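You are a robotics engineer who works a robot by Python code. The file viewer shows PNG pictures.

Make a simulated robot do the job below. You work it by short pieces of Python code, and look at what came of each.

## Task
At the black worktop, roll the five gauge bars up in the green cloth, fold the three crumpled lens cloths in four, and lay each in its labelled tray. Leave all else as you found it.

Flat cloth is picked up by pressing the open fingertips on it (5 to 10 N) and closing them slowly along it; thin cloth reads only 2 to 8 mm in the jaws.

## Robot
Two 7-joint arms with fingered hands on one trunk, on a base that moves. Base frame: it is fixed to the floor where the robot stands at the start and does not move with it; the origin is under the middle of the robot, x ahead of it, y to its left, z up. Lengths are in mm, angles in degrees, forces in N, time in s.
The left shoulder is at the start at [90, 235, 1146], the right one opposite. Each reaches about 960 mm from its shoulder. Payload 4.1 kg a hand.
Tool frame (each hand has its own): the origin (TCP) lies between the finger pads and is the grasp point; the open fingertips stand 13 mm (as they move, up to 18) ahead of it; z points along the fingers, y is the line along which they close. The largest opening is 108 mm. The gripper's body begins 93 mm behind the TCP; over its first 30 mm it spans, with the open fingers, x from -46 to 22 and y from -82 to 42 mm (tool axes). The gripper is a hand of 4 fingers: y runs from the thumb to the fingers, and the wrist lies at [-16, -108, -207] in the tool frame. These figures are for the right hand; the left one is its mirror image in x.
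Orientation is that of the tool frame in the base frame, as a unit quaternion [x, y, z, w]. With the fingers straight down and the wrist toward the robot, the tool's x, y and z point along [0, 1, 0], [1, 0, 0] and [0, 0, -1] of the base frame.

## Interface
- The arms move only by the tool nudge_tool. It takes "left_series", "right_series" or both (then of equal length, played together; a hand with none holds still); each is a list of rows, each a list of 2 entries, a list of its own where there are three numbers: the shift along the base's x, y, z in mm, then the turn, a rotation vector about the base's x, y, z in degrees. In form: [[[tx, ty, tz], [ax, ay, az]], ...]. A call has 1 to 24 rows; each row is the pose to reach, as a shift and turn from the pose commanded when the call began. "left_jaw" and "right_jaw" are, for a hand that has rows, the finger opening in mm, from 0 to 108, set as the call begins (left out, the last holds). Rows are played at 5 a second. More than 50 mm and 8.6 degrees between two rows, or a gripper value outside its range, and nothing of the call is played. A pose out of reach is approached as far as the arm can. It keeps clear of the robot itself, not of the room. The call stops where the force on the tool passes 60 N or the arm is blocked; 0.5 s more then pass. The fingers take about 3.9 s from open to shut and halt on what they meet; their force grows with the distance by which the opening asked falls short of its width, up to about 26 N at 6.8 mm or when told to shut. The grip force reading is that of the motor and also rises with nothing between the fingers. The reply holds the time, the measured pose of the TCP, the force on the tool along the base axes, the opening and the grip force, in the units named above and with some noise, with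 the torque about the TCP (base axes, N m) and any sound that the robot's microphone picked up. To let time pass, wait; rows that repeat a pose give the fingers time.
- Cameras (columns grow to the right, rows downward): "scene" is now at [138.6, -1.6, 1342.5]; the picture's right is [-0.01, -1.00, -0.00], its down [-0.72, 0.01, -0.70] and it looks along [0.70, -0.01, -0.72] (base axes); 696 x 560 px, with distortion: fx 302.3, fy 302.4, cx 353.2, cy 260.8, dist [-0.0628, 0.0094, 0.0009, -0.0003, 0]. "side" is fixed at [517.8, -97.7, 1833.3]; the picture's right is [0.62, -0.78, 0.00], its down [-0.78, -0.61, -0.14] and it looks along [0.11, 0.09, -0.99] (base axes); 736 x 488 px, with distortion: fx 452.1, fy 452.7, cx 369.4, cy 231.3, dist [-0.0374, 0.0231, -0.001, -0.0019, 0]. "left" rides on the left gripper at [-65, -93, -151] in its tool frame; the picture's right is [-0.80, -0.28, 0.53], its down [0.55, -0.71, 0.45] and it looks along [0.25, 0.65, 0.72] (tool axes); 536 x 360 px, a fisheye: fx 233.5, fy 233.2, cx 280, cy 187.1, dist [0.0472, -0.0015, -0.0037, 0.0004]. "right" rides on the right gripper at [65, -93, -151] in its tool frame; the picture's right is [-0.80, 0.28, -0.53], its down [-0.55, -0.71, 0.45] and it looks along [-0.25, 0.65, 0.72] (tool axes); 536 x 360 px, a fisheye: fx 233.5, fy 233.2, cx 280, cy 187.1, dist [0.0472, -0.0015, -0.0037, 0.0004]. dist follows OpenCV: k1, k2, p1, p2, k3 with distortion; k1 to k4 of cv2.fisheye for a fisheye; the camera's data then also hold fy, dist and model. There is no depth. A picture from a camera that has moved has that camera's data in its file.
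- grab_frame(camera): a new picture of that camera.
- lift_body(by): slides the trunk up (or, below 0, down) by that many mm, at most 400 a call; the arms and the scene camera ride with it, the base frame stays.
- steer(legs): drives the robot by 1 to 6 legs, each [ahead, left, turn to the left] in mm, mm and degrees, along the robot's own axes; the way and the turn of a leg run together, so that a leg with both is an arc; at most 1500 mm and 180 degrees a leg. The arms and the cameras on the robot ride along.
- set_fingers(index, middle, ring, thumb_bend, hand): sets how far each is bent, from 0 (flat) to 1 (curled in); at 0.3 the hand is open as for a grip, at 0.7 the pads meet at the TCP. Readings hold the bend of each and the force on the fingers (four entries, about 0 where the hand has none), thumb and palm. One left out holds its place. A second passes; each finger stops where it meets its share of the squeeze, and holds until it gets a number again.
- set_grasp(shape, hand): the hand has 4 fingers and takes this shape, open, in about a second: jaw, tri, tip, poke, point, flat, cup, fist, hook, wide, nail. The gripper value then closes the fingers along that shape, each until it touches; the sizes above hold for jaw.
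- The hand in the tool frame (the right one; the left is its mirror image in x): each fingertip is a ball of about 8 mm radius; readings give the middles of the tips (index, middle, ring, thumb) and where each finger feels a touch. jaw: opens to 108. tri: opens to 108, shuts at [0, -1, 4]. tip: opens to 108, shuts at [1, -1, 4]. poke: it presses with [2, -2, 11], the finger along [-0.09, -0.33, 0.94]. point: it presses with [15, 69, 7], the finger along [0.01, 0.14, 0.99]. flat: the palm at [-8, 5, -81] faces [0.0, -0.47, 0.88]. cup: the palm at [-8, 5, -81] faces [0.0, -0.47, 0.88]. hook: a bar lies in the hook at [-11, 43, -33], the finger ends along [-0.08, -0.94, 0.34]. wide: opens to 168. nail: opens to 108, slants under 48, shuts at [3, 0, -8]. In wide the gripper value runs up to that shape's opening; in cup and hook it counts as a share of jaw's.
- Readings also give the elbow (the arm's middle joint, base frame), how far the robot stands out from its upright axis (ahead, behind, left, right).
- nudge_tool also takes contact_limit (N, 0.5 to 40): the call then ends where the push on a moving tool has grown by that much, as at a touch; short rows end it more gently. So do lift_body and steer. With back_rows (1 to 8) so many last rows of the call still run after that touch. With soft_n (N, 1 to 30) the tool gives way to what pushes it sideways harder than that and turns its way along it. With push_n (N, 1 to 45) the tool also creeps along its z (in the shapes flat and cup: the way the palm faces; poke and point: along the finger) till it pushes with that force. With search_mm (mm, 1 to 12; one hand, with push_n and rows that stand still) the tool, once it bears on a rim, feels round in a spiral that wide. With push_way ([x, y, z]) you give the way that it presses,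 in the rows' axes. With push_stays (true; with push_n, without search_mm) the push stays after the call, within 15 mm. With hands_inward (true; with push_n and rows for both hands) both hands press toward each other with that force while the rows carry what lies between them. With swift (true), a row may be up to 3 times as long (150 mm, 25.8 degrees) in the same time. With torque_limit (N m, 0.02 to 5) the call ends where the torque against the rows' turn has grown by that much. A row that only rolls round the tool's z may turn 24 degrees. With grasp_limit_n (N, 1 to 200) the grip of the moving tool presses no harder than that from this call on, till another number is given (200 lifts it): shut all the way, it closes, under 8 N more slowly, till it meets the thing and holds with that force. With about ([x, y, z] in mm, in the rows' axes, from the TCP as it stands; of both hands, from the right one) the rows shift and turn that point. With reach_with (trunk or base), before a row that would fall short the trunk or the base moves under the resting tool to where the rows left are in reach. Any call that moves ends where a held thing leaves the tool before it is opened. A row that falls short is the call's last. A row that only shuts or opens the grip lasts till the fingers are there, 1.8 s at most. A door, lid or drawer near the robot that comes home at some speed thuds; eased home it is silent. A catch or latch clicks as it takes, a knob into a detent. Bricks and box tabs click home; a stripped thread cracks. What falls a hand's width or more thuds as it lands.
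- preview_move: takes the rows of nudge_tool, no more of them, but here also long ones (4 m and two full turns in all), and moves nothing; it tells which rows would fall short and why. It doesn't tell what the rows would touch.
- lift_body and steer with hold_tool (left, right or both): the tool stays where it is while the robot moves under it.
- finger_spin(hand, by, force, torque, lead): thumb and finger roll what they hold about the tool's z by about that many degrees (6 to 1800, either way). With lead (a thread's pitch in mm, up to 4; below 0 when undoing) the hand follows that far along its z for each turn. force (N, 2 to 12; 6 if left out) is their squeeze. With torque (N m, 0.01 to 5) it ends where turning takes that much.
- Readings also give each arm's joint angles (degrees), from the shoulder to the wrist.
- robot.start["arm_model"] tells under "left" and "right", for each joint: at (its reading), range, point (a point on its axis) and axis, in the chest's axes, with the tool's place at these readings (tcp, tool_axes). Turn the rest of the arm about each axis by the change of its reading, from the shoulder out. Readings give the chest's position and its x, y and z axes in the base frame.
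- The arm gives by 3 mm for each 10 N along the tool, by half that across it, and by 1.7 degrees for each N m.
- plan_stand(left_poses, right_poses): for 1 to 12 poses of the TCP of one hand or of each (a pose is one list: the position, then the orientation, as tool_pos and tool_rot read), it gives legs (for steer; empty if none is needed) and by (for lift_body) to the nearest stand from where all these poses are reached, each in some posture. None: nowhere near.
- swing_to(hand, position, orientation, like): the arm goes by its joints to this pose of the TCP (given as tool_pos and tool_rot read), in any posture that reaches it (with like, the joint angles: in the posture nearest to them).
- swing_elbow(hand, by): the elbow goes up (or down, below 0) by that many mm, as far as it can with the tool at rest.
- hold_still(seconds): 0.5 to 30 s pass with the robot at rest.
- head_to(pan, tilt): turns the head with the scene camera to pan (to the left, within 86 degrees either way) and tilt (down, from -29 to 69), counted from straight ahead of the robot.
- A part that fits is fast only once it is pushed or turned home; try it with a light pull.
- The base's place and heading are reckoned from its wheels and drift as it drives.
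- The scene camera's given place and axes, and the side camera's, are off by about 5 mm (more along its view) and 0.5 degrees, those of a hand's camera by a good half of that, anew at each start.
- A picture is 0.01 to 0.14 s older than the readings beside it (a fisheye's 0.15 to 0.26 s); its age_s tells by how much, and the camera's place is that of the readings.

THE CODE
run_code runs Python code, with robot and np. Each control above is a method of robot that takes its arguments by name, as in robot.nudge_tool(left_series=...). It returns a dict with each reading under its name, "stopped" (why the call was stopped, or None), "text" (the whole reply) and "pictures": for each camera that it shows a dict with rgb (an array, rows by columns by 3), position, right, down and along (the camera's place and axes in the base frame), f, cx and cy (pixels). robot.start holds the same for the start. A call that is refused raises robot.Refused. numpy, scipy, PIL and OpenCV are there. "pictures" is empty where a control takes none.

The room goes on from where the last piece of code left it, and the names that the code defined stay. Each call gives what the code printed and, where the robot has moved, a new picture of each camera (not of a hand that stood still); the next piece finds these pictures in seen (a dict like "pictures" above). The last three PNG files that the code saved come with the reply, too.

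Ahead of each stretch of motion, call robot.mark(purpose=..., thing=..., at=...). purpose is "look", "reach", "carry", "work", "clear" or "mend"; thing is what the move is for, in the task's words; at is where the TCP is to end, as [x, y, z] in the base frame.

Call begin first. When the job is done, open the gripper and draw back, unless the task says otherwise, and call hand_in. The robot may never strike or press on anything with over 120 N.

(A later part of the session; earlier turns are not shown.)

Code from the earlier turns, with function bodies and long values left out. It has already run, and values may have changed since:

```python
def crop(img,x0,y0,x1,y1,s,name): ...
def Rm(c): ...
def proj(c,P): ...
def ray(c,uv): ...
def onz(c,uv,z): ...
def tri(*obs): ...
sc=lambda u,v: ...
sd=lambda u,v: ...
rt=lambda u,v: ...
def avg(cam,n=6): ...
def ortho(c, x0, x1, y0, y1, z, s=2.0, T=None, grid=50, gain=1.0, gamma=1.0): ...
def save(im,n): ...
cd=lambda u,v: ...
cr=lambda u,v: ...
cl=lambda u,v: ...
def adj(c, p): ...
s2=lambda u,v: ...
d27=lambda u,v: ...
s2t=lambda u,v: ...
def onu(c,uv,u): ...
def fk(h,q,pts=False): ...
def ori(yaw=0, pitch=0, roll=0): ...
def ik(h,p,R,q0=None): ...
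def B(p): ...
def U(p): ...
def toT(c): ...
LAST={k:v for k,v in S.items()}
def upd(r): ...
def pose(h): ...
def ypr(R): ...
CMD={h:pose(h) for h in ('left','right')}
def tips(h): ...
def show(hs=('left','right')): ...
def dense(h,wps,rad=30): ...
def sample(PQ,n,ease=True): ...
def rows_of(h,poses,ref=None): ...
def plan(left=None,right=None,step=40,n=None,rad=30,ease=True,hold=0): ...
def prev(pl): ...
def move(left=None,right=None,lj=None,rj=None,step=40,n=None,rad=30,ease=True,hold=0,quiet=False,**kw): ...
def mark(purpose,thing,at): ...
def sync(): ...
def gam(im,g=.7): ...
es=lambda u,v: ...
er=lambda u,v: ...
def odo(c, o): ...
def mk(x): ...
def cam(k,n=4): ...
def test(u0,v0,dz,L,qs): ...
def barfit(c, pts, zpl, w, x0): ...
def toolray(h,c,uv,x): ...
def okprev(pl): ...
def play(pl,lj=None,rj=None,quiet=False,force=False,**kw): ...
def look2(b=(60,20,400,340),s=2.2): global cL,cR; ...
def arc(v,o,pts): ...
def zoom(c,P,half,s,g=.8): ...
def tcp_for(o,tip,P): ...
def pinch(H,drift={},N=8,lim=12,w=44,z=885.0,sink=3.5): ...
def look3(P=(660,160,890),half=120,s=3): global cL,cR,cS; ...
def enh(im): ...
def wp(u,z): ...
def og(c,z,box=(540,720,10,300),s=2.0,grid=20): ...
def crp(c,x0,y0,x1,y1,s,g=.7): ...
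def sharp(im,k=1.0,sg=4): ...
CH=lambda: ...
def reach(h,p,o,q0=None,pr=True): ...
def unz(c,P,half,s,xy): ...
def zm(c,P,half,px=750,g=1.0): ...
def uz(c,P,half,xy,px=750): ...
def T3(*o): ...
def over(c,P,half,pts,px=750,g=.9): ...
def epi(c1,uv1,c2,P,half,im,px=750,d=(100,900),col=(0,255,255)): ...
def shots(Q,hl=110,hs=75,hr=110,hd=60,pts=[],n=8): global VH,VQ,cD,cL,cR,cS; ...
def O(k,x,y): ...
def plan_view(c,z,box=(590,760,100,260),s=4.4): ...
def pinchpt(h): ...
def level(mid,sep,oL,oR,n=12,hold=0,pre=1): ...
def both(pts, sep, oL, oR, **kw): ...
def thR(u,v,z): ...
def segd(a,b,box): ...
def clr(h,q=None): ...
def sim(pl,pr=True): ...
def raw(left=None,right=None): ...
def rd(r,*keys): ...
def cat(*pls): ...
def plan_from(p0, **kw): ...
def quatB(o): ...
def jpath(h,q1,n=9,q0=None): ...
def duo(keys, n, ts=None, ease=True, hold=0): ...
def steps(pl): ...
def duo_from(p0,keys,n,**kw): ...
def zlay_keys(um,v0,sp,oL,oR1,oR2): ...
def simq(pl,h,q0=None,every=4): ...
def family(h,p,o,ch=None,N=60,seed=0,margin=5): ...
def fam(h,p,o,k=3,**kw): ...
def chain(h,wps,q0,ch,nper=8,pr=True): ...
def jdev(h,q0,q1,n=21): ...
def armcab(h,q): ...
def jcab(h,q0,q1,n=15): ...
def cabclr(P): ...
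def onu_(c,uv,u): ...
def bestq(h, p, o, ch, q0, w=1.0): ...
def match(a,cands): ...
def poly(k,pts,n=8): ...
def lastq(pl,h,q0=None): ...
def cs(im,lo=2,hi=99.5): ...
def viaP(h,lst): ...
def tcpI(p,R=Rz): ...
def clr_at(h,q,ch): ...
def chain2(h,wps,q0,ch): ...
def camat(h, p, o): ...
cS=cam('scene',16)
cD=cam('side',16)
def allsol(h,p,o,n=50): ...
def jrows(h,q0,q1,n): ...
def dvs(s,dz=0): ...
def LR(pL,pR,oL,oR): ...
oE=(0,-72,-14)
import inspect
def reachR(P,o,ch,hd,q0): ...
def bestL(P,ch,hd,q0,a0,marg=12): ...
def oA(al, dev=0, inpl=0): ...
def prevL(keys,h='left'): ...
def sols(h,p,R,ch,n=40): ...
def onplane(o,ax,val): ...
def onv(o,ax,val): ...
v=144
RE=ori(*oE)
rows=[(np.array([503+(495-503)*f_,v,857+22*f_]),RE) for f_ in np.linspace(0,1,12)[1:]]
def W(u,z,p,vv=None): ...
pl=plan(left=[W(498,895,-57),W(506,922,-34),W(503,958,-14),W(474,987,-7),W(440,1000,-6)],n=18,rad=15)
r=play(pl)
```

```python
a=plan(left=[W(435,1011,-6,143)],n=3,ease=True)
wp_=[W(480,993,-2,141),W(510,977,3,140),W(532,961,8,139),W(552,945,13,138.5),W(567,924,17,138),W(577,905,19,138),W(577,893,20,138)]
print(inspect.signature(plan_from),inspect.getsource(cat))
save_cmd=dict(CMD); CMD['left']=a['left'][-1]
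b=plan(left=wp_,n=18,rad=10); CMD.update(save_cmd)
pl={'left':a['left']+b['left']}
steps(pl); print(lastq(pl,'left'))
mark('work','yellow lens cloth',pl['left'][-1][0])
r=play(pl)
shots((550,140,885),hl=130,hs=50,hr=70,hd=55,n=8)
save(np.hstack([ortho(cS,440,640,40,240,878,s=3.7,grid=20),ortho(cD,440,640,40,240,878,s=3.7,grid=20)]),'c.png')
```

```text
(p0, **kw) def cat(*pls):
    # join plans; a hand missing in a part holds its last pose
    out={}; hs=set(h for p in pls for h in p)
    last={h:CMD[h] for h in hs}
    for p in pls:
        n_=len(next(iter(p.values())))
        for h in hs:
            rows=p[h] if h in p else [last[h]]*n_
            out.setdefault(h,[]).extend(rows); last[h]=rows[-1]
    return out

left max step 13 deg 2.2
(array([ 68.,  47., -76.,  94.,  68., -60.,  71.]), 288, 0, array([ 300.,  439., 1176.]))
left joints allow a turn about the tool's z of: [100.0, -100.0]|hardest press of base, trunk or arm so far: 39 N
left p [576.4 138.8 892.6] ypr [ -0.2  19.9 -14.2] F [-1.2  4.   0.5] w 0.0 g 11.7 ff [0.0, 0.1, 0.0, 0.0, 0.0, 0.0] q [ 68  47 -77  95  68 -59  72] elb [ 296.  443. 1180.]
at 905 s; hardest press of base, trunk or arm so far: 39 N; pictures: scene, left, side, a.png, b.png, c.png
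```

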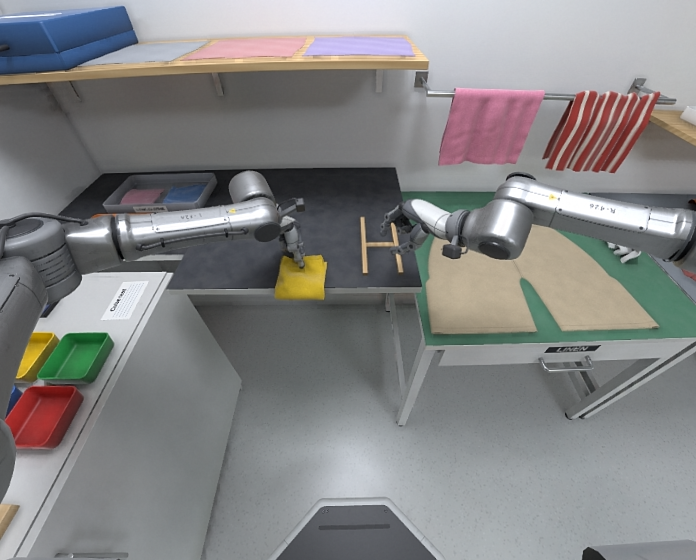

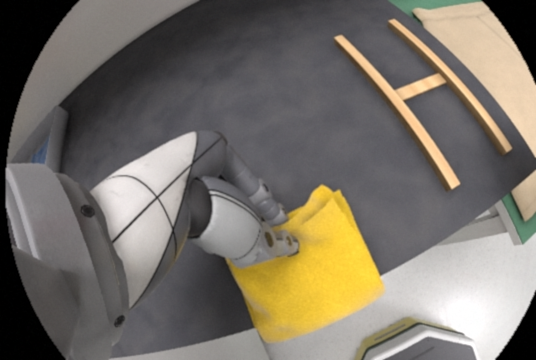

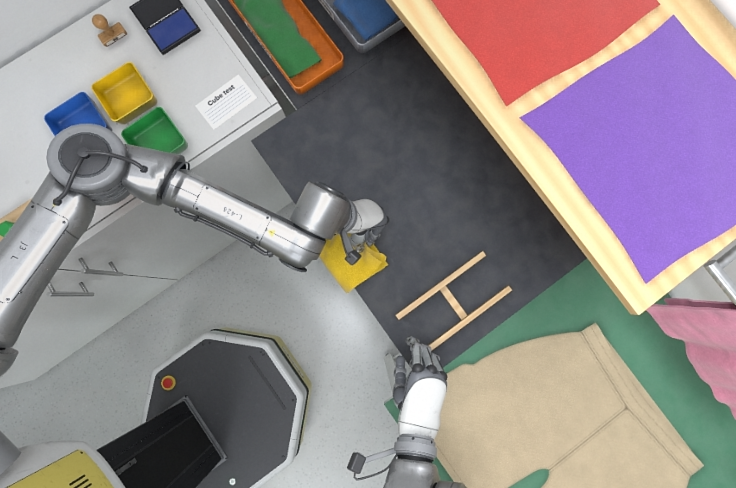

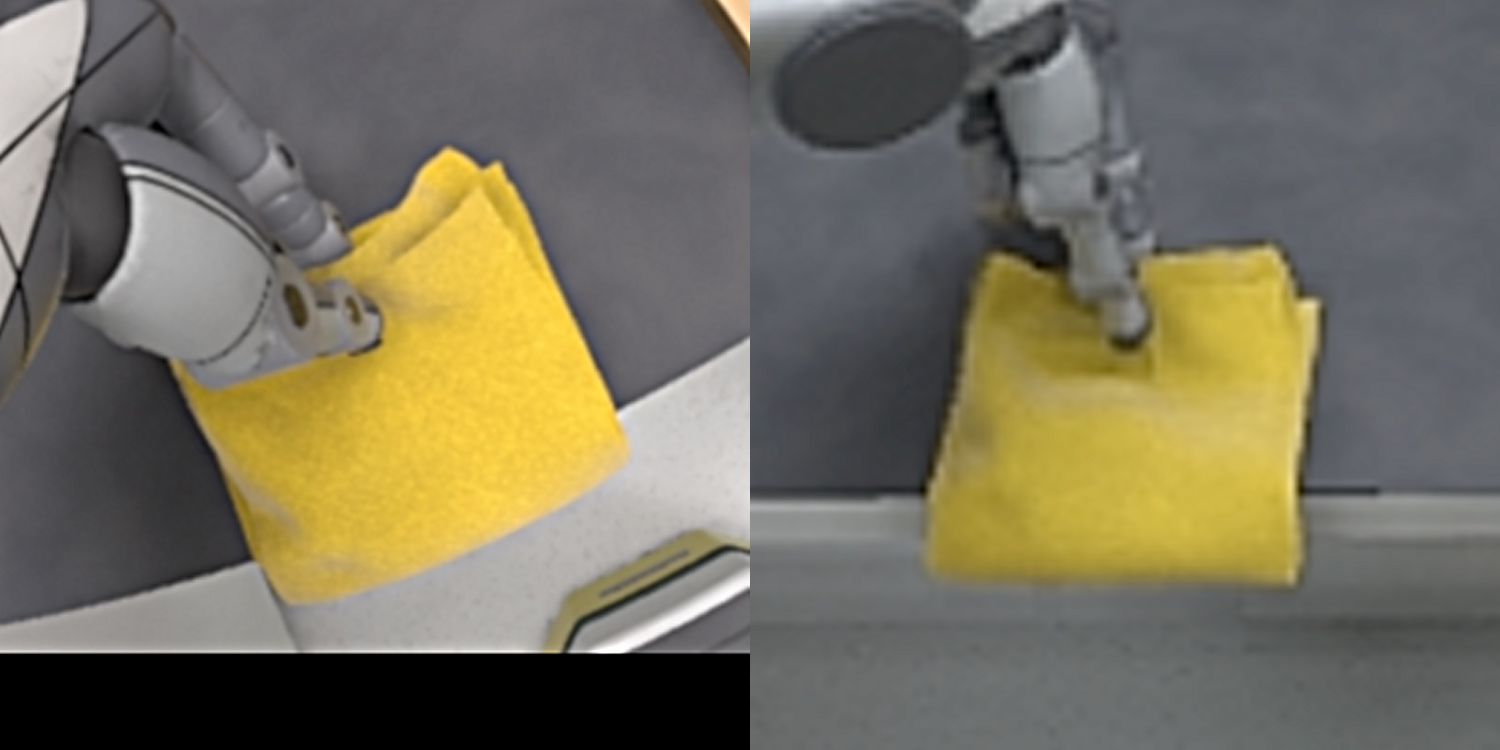

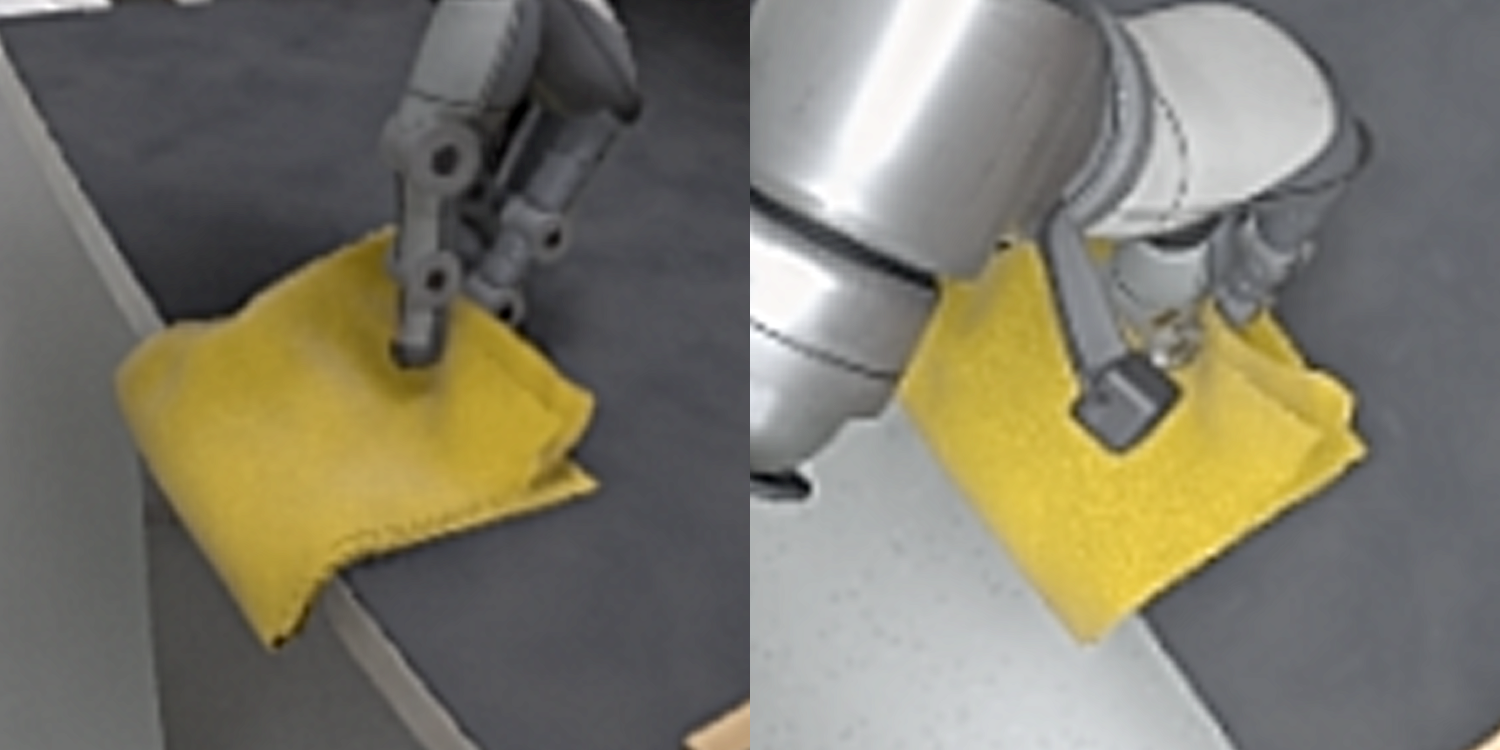

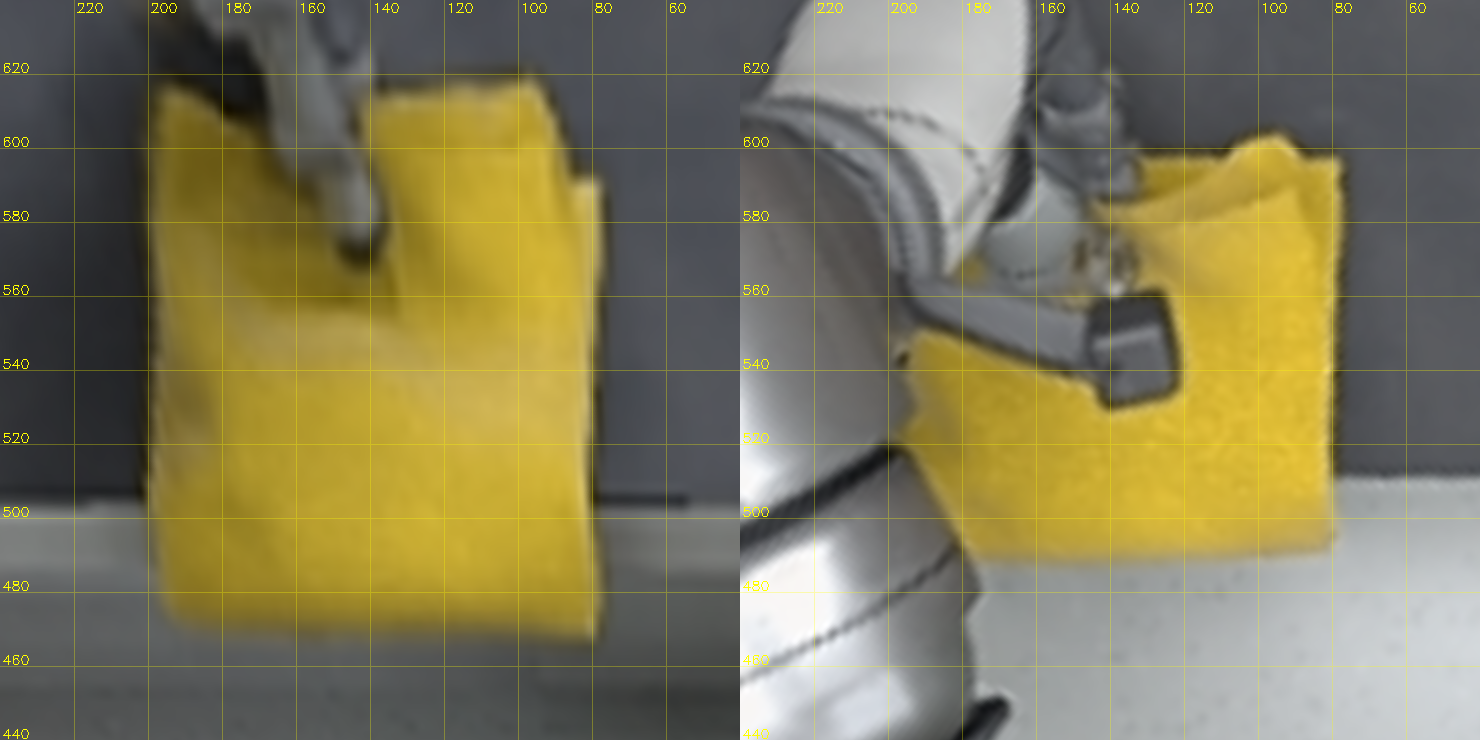

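```python
v=138
a=plan(left=[W(592,905,-5),W(590,927,-15)],n=7,rad=8,ease=False)
mark('clear','yellow lens cloth',a['left'][-1][0])
r=play(a,lj=40,quiet=True)
b=plan(left=[W(560,948,-26),W(500,945,-45),W(460,908,-63),W(456,876,-72)],n=13,rad=20)
steps(b); print(lastq(b,'left'))
mark('reach','fold of the yellow lens cloth',(499,v,877))
r=play(b,lj=46)
shots((530,140,875),hl=75,hs=50,hr=70,hd=55,n=8)
save(np.hstack([ortho(cS,440,640,40,240,878,s=3.7,grid=20),ortho(cD,440,640,40,240,878,s=3.7,grid=20)]),'c.png')
print(tips('left').round(1))
```

```text
left max step 17 deg 5.2
(array([ 25.,  44., -76.,  94., -88., -71., 138.]), 127, 0, array([123., 482., 975.]))
left joints allow a turn about the tool's z of: [100.0, -160.0]|hardest press of base, trunk or arm so far: 39 N
left p [455.4 138.4 876.3] ypr [ -0.1 -72.1 -14. ] F [-1.8  1.2  1.7] w 43.1 g 0.1 ff [0.0, 0.1, 0.0, 0.1, 0.0, 0.0] q [ 23  44 -73  94 -90 -68 138] elb [107. 483. 967.]
[[469.4 137.5 904.6]
 [409.3 159.4 887.3]
 [404.4 178.8 885.4]
 [449.8 140.1 845.6]]
at 910 s; hardest press of base, trunk or arm so far: 39 N; pictures: scene, left, side, a.png, b.png, c.png
```

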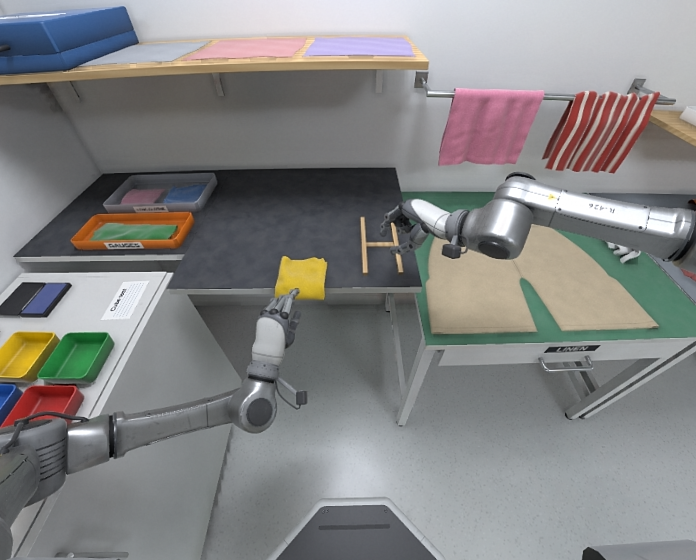

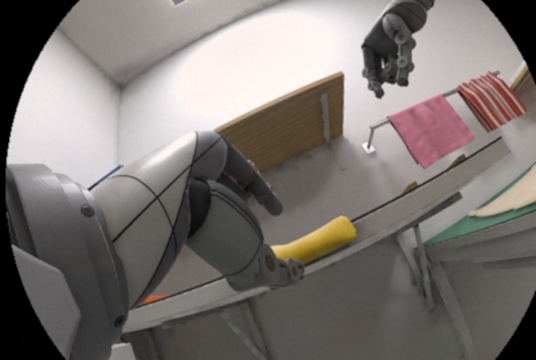

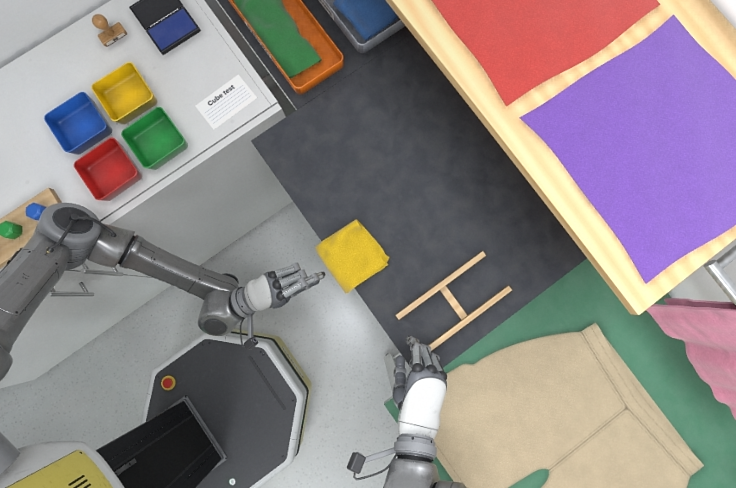

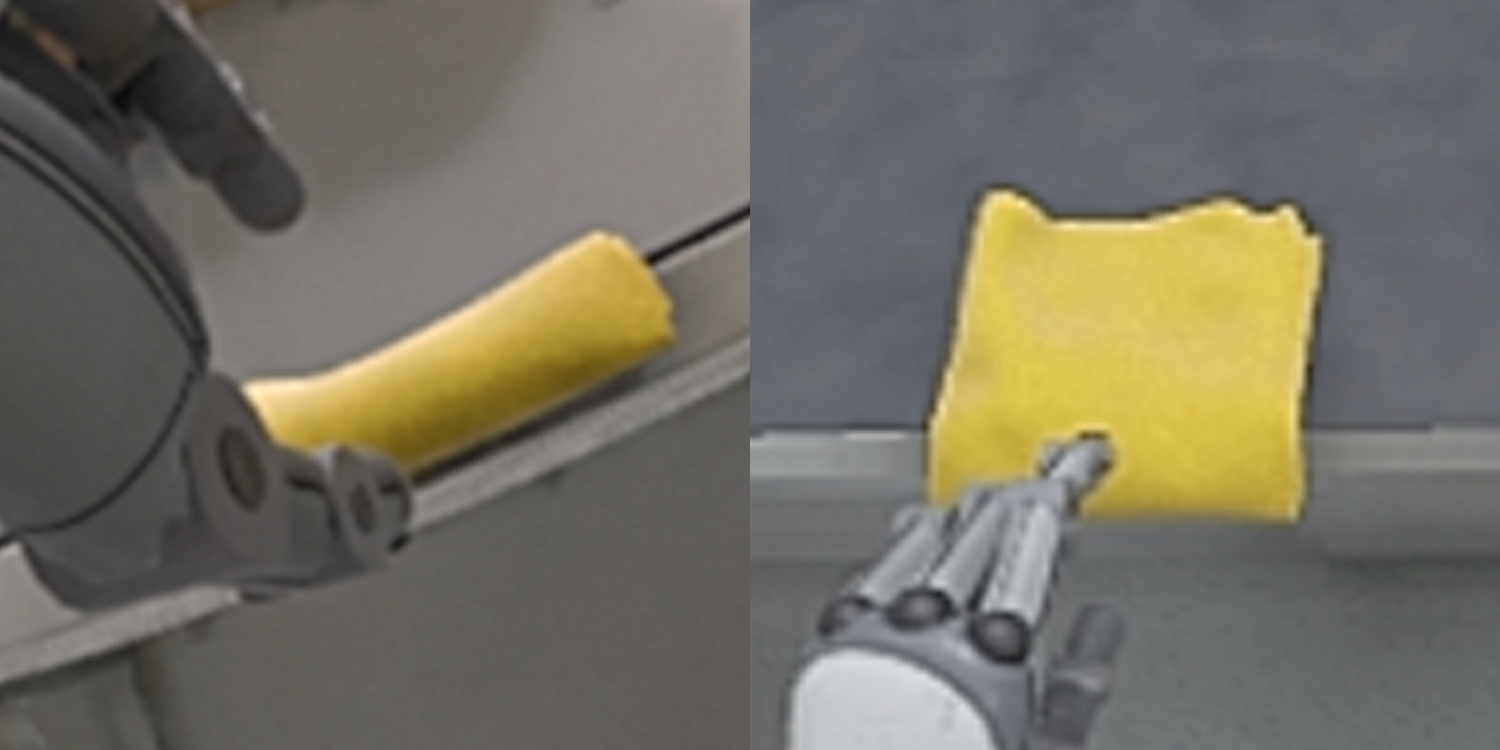

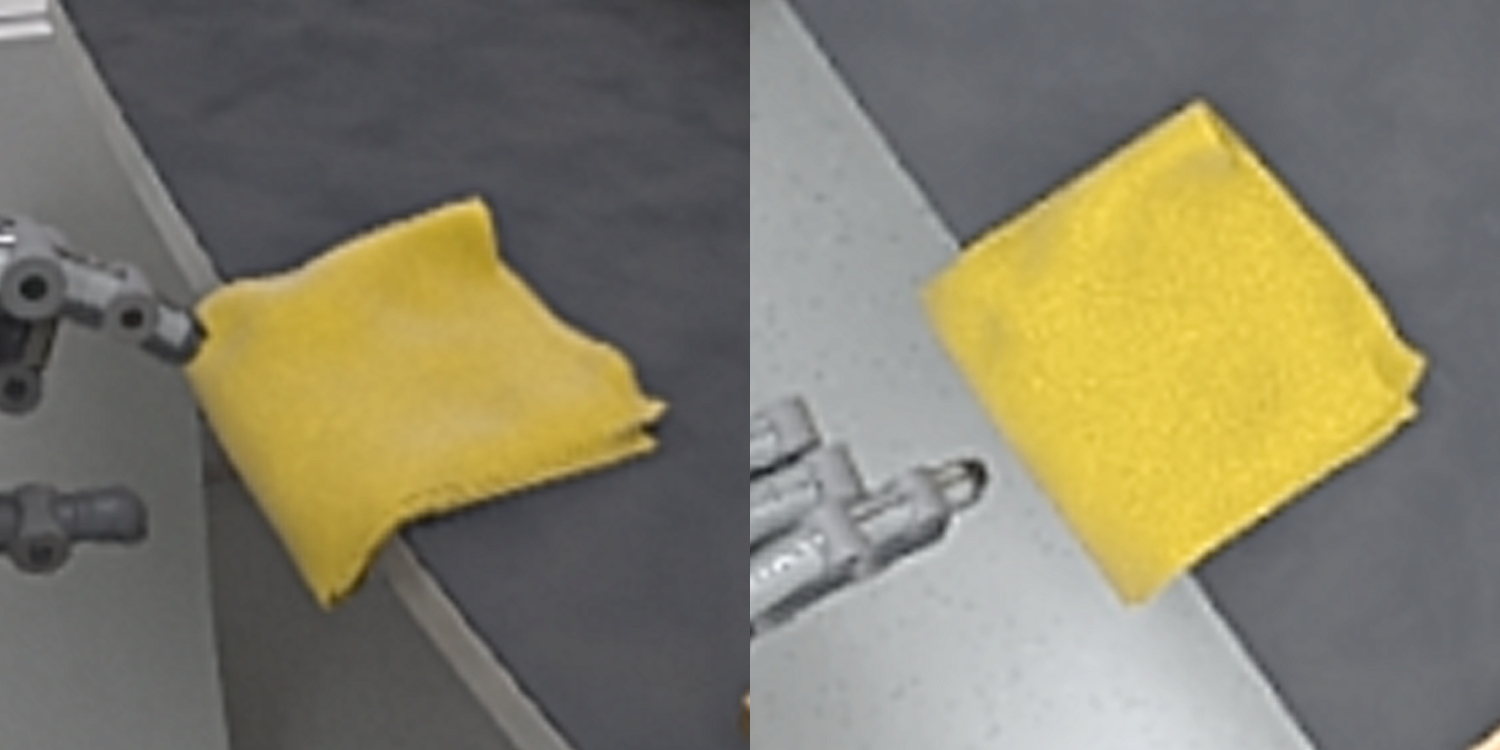

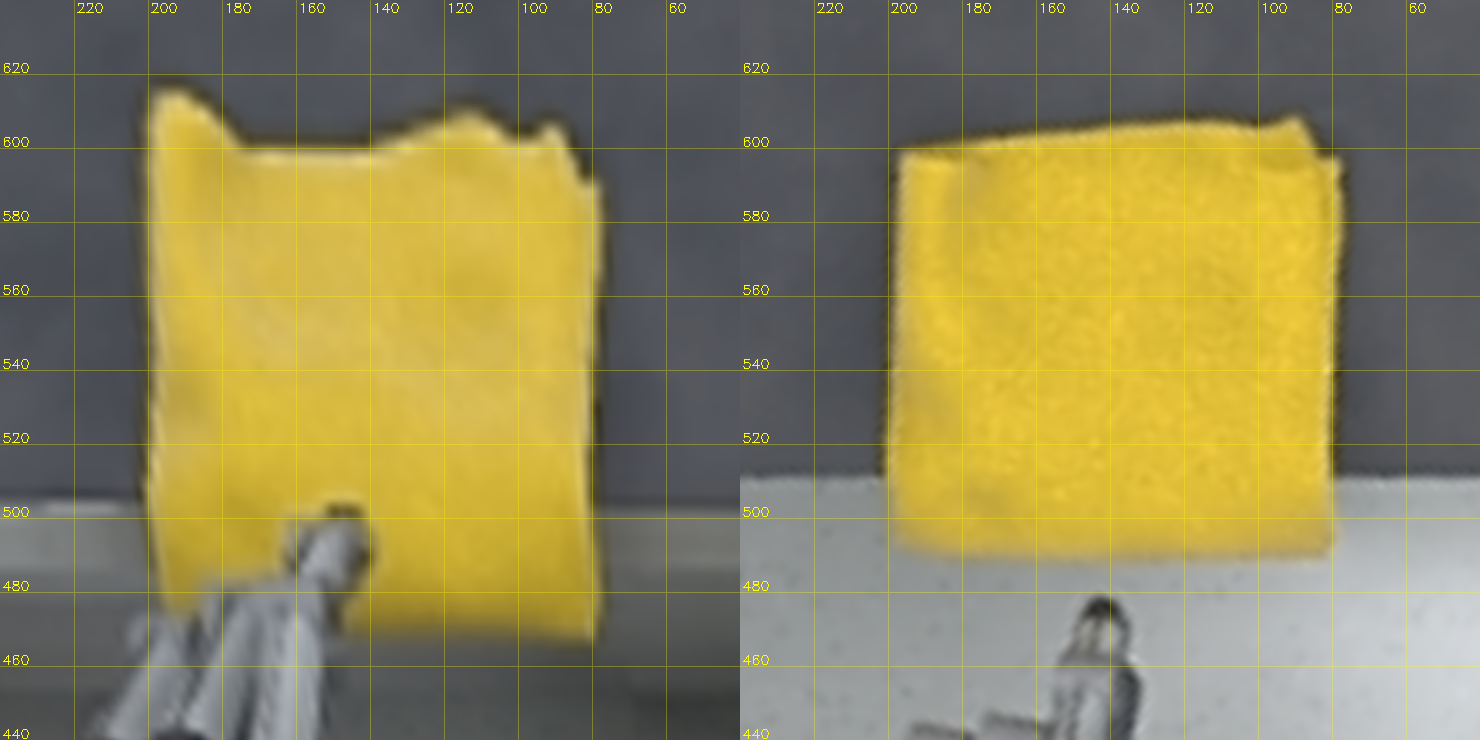

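```python
T3(O('S',1300,520),O('R',332,607),O('L',675,335))
T3(O('R',332,607),O('L',675,335)); T3(O('D',1135,603),O('R',328,603))
print('lower edge in left cam at v')
for xy in [(675,335),(600,370),(520,410),(430,465)]: print(xy,onv(O('L',*xy),0,497),onv(O('L',*xy),0,492))
print('profile at v=81')
for xy in [(332,607),(345,595),(365,575),(380,550),(400,527),(440,518),(500,497),(600,462)]: print(xy,onv(O('R',*xy),1,81))
print('table edge', [onv(O('R',*xy),2,872) for xy in [(400,540),(560,745),(220,280)]],[onv(O('L',*xy),2,872) for xy in [(655,258),(745,210)]])
T3(O('R',175,335),O('D',962,483),O('L',268,195)); print(tips('left')[0])
shots((500,110,862),hl=40,hs=25,hr=25,hd=25,n=16)
```

```text
[487.   81.3 851.6] [0.2 0.1 0.1]
[487.   81.5 851.6] [0. 0.]
[489.1  82.8 850.6] [2.4 2.4]
lower edge in left cam at v
(675, 335) [497.   80.1 852.3] [492.   80.7 852. ]
(600, 370) [497.   96.1 852.5] [492.   96.5 852.2]
(520, 410) [497.  113.4 852.1] [492.  113.3 851.7]
(430, 465) [497.  133.6 849.4] [492.  133.1 849.1]
profile at v=81
(332, 607) [486.7  81.  852.2]
(345, 595) [490.7  81.  855.1]
(365, 575) [496.8  81.  860. ]
(380, 550) [501.2  81.  867.6]
(400, 527) [507.1  81.  873.7]
(440, 518) [519.6  81.  871.8]
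(500, 497) [539.1  81.  871.8]
(600, 462) [574.1  81.  871.8]
table edge [array([505.6,  78.2, 872. ]), array([504.7,   2.7, 872. ]), array([505.4, 207. , 872. ])] [array([528.4,  72. , 872. ]), array([523.7,  49.7, 872. ])]
[469.6 139.5 904.9] [2.4 1.9 0.9]
[469.4 137.5 904.6]
at 910 s; hardest press of base, trunk or arm so far: 39 N; pictures: a.png, b.png
```

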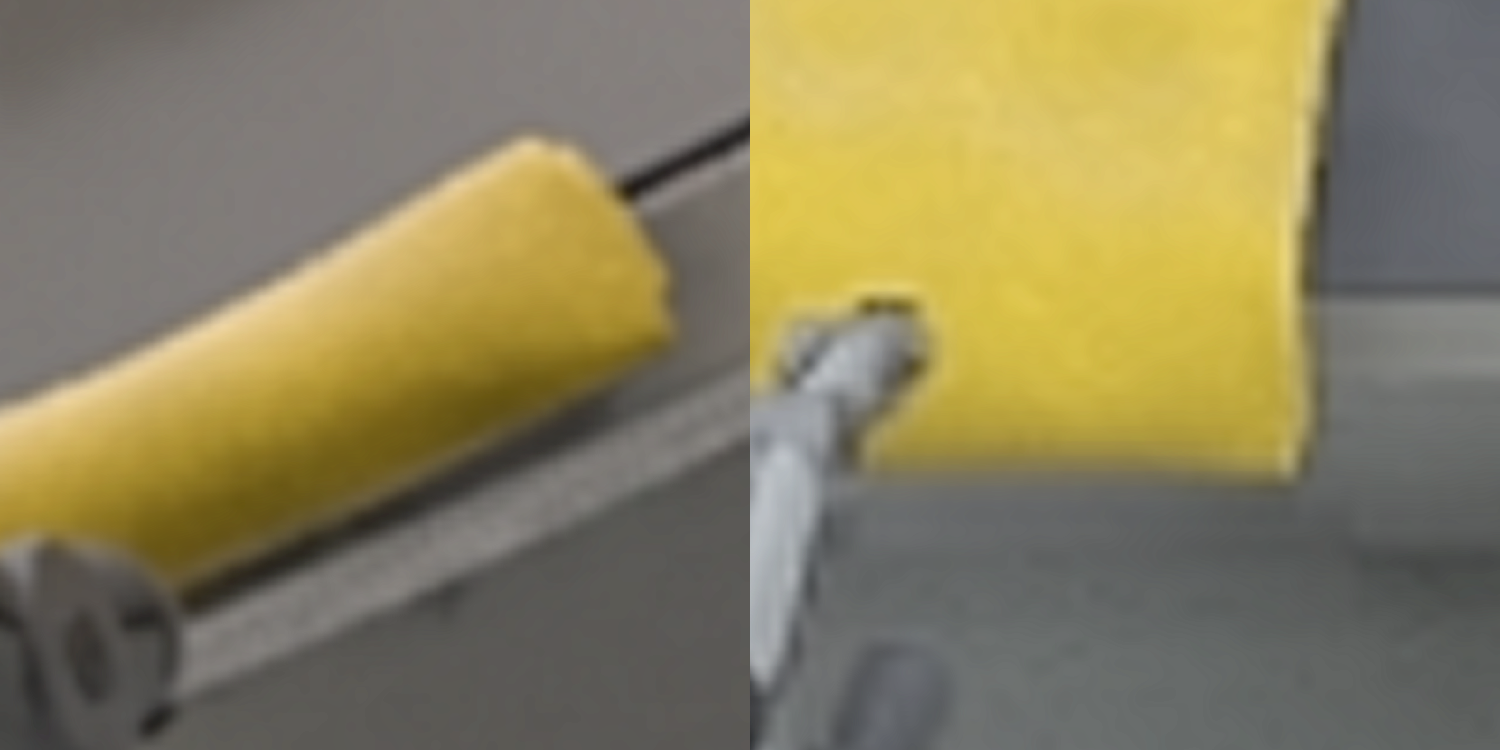

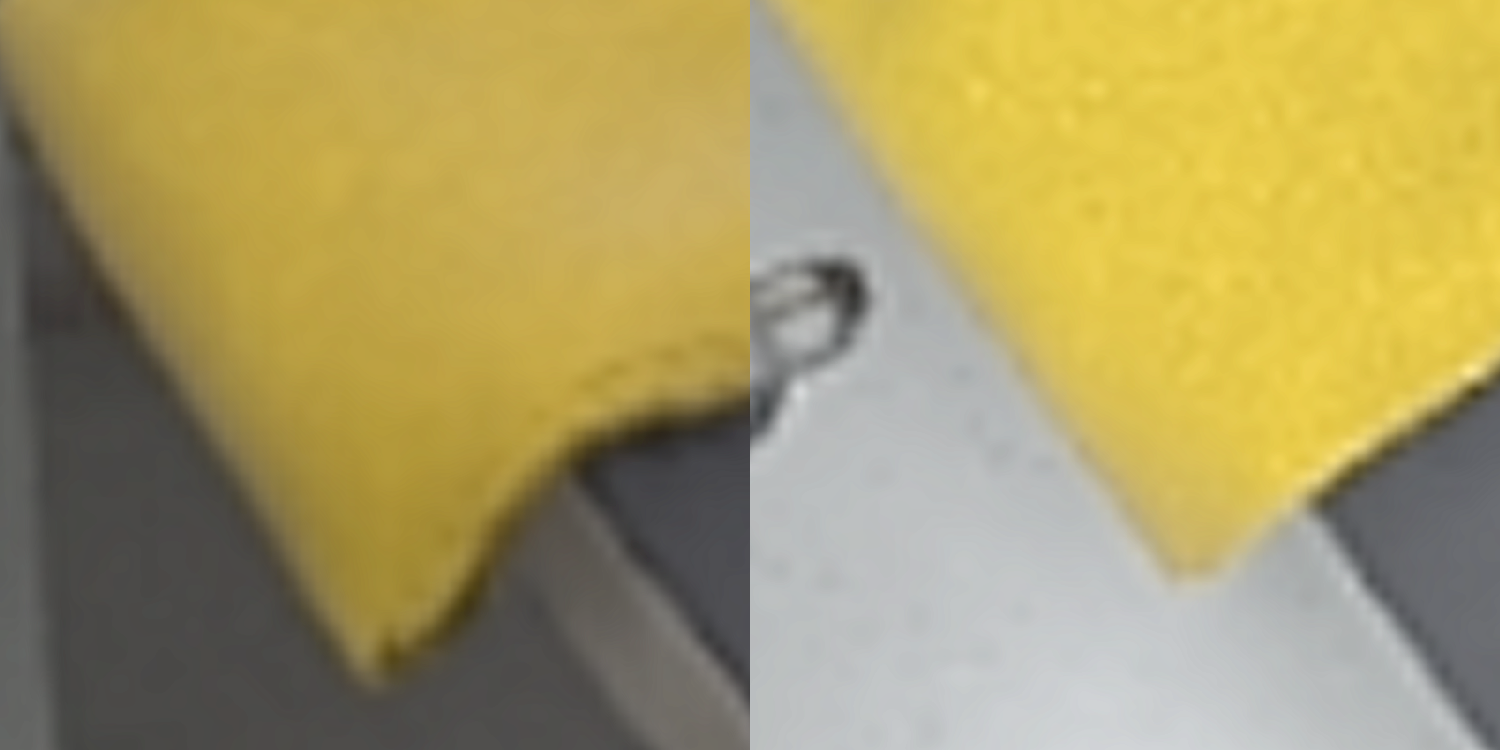

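```python
v=137.5
mark('reach','fold of the yellow lens cloth',(502,v,894))
pl=plan(left=[W(478,868,-72),W(501,868,-72)],n=6,rad=8)
r=play(pl,quiet=True)
rows=[(np.array([a,v,b],float),RE) for a,b in [(500.5,870),(499.5,874),(498,879),(497,884),(497,888),(497.5,890),(499,892),(501,893)]+[(502,894)]*4]
r=play({'left':rows},lj=0,grasp_limit_n=12)
shots((520,140,882),hl=75,hs=50,hr=55,hd=55,n=8)
print(tips('left').round(1))
```

```text
left joints allow a turn about the tool's z of: [310.0, -150.0]|hardest press of base, trunk or arm so far: 39 N
left p [501.5 138.2 893.8] ypr [ -0.1 -71.9 -13.9] F [-1.9  2.4  1.8] w 0.0 g 11.7 ff [0.0, 0.1, 0.0, 0.0, 0.0, 0.0] q [ 27  43 -71  91 -87 -64 139] elb [133. 477. 978.]
[[505.7 134.  895.9]
 [446.  161.5 907.8]
 [443.2 181.5 906.8]
 [501.9 136.3 880.8]]
at 914 s; hardest press of base, trunk or arm so far: 39 N; pictures: scene, left, side, a.png, b.png
```

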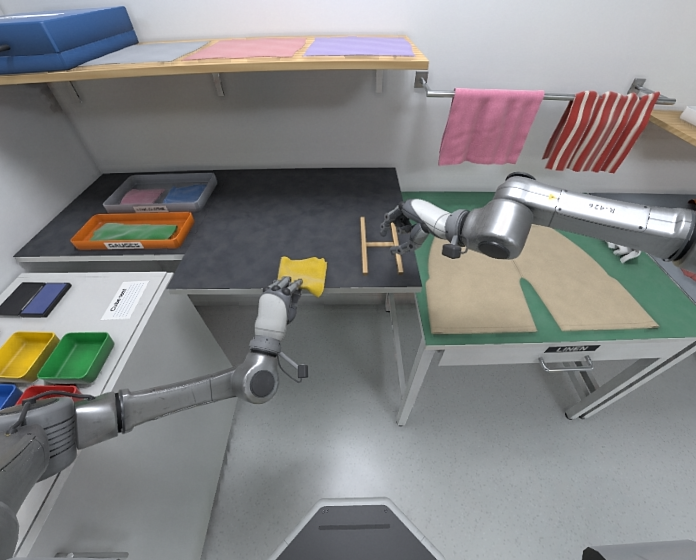

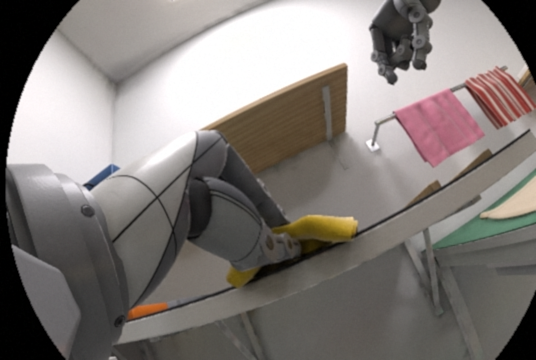

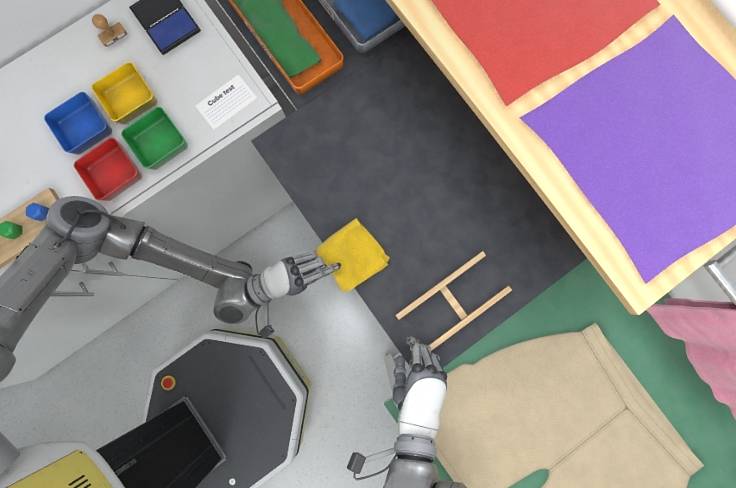

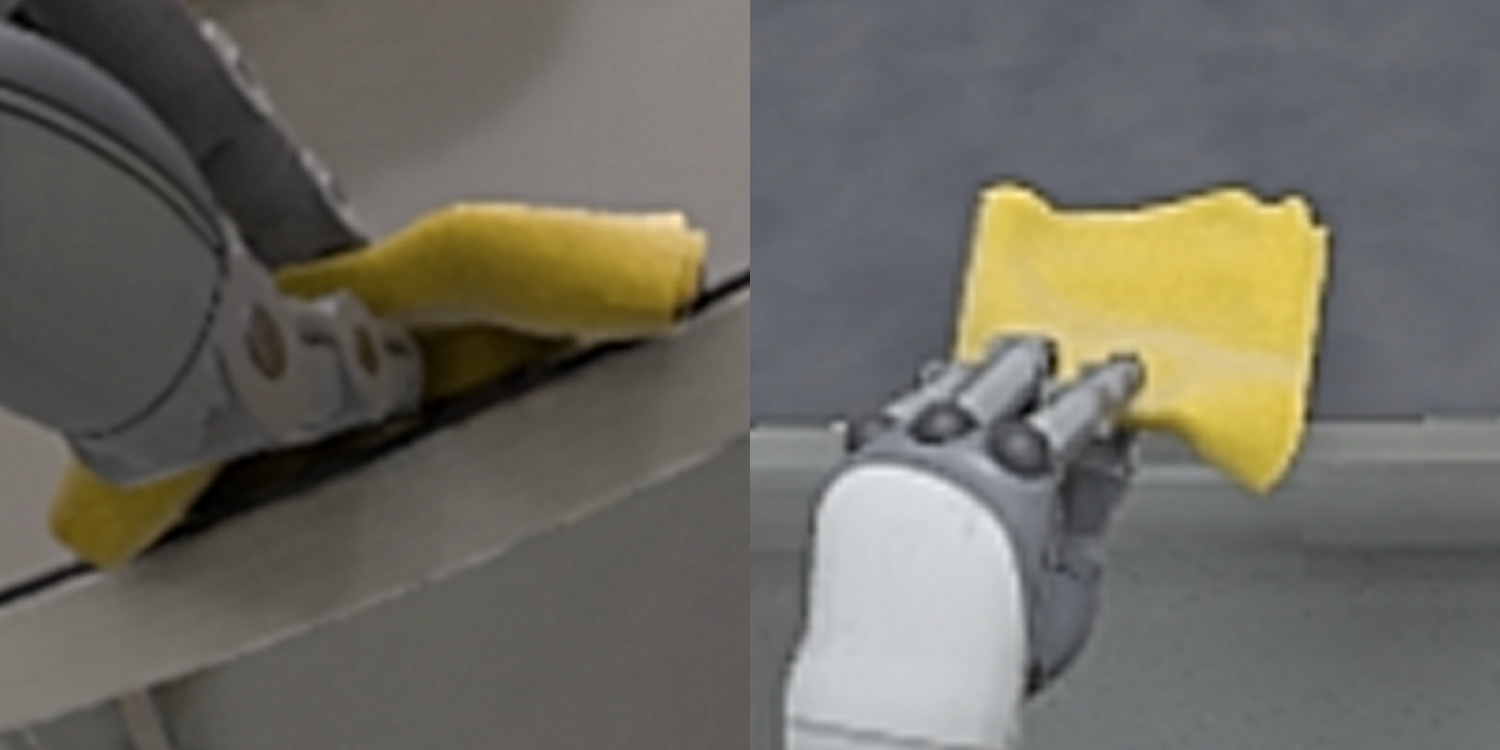

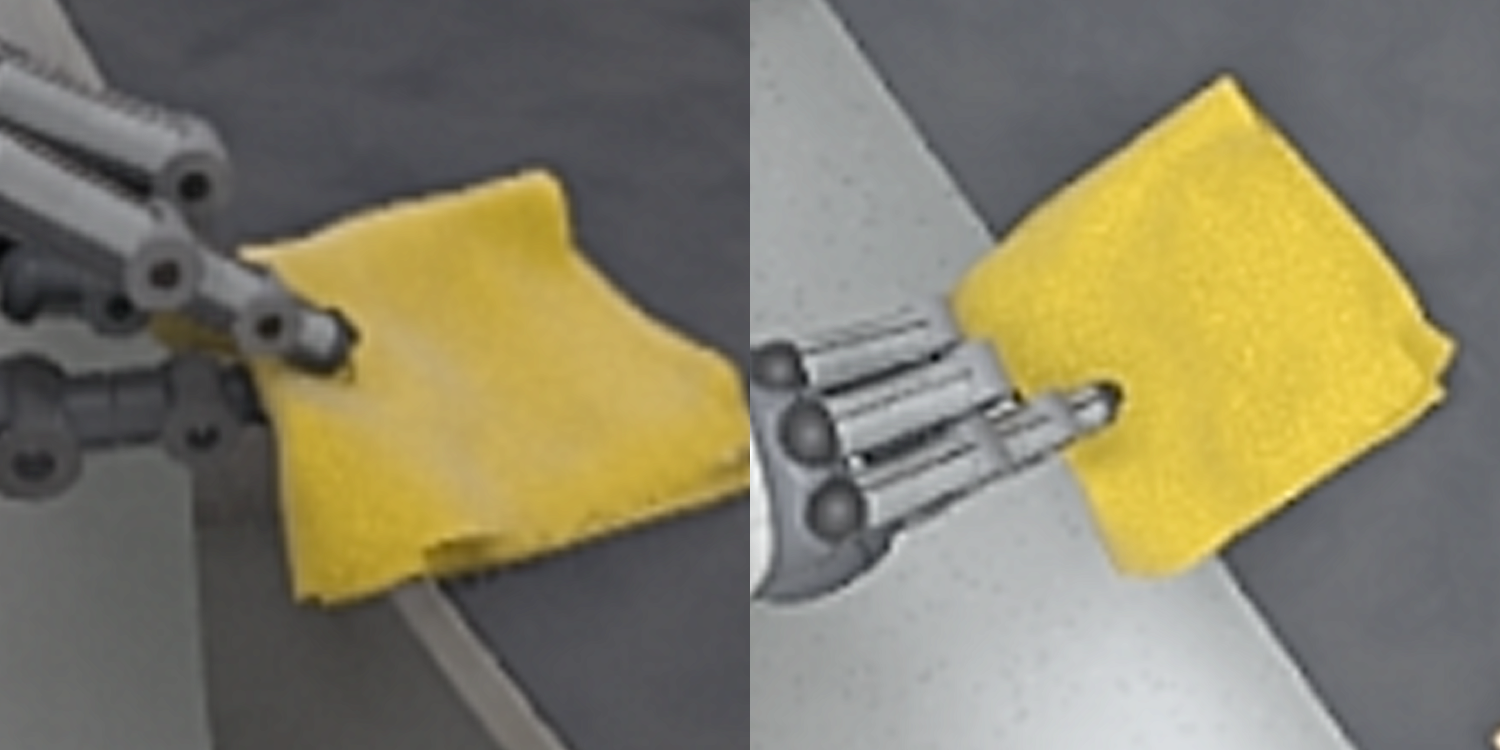

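```python
pl=plan(left=[W(509,912,-54),W(524,945,-26),W(540,992,-12,142),W(540,1024,-14,240)],n=17,rad=20)
steps(pl); print(lastq(pl,'left'))
mark('carry','yellow lens cloth',pl['left'][-1][0])
r=play(pl)
shots((540,240,975),hl=90,hs=50,hr=50,hd=55,n=8)
```

```text
left max step 30 deg 5.2
(array([ 55.,  73., -68., 125.,  27., -51.,  90.]), 133, 0, array([ 175.,  571., 1212.]))
left joints allow a turn about the tool's z of: [50.0, -100.0]|hardest press of base, trunk or arm so far: 39 N
left p [ 539.8  241.1 1024.5] ypr [  0.2 -13.8 -14. ] F [0.3 1.9 0. ] w 0.0 g 12.0 ff [0.1, 0.1, 0.1, 0.0, 0.0, 0.0] q [ 54  72 -65 125  28 -53  88] elb [ 170.  573. 1204.]
at 919 s; hardest press of base, trunk or arm so far: 39 N; pictures: scene, left, side, a.png, b.png
```

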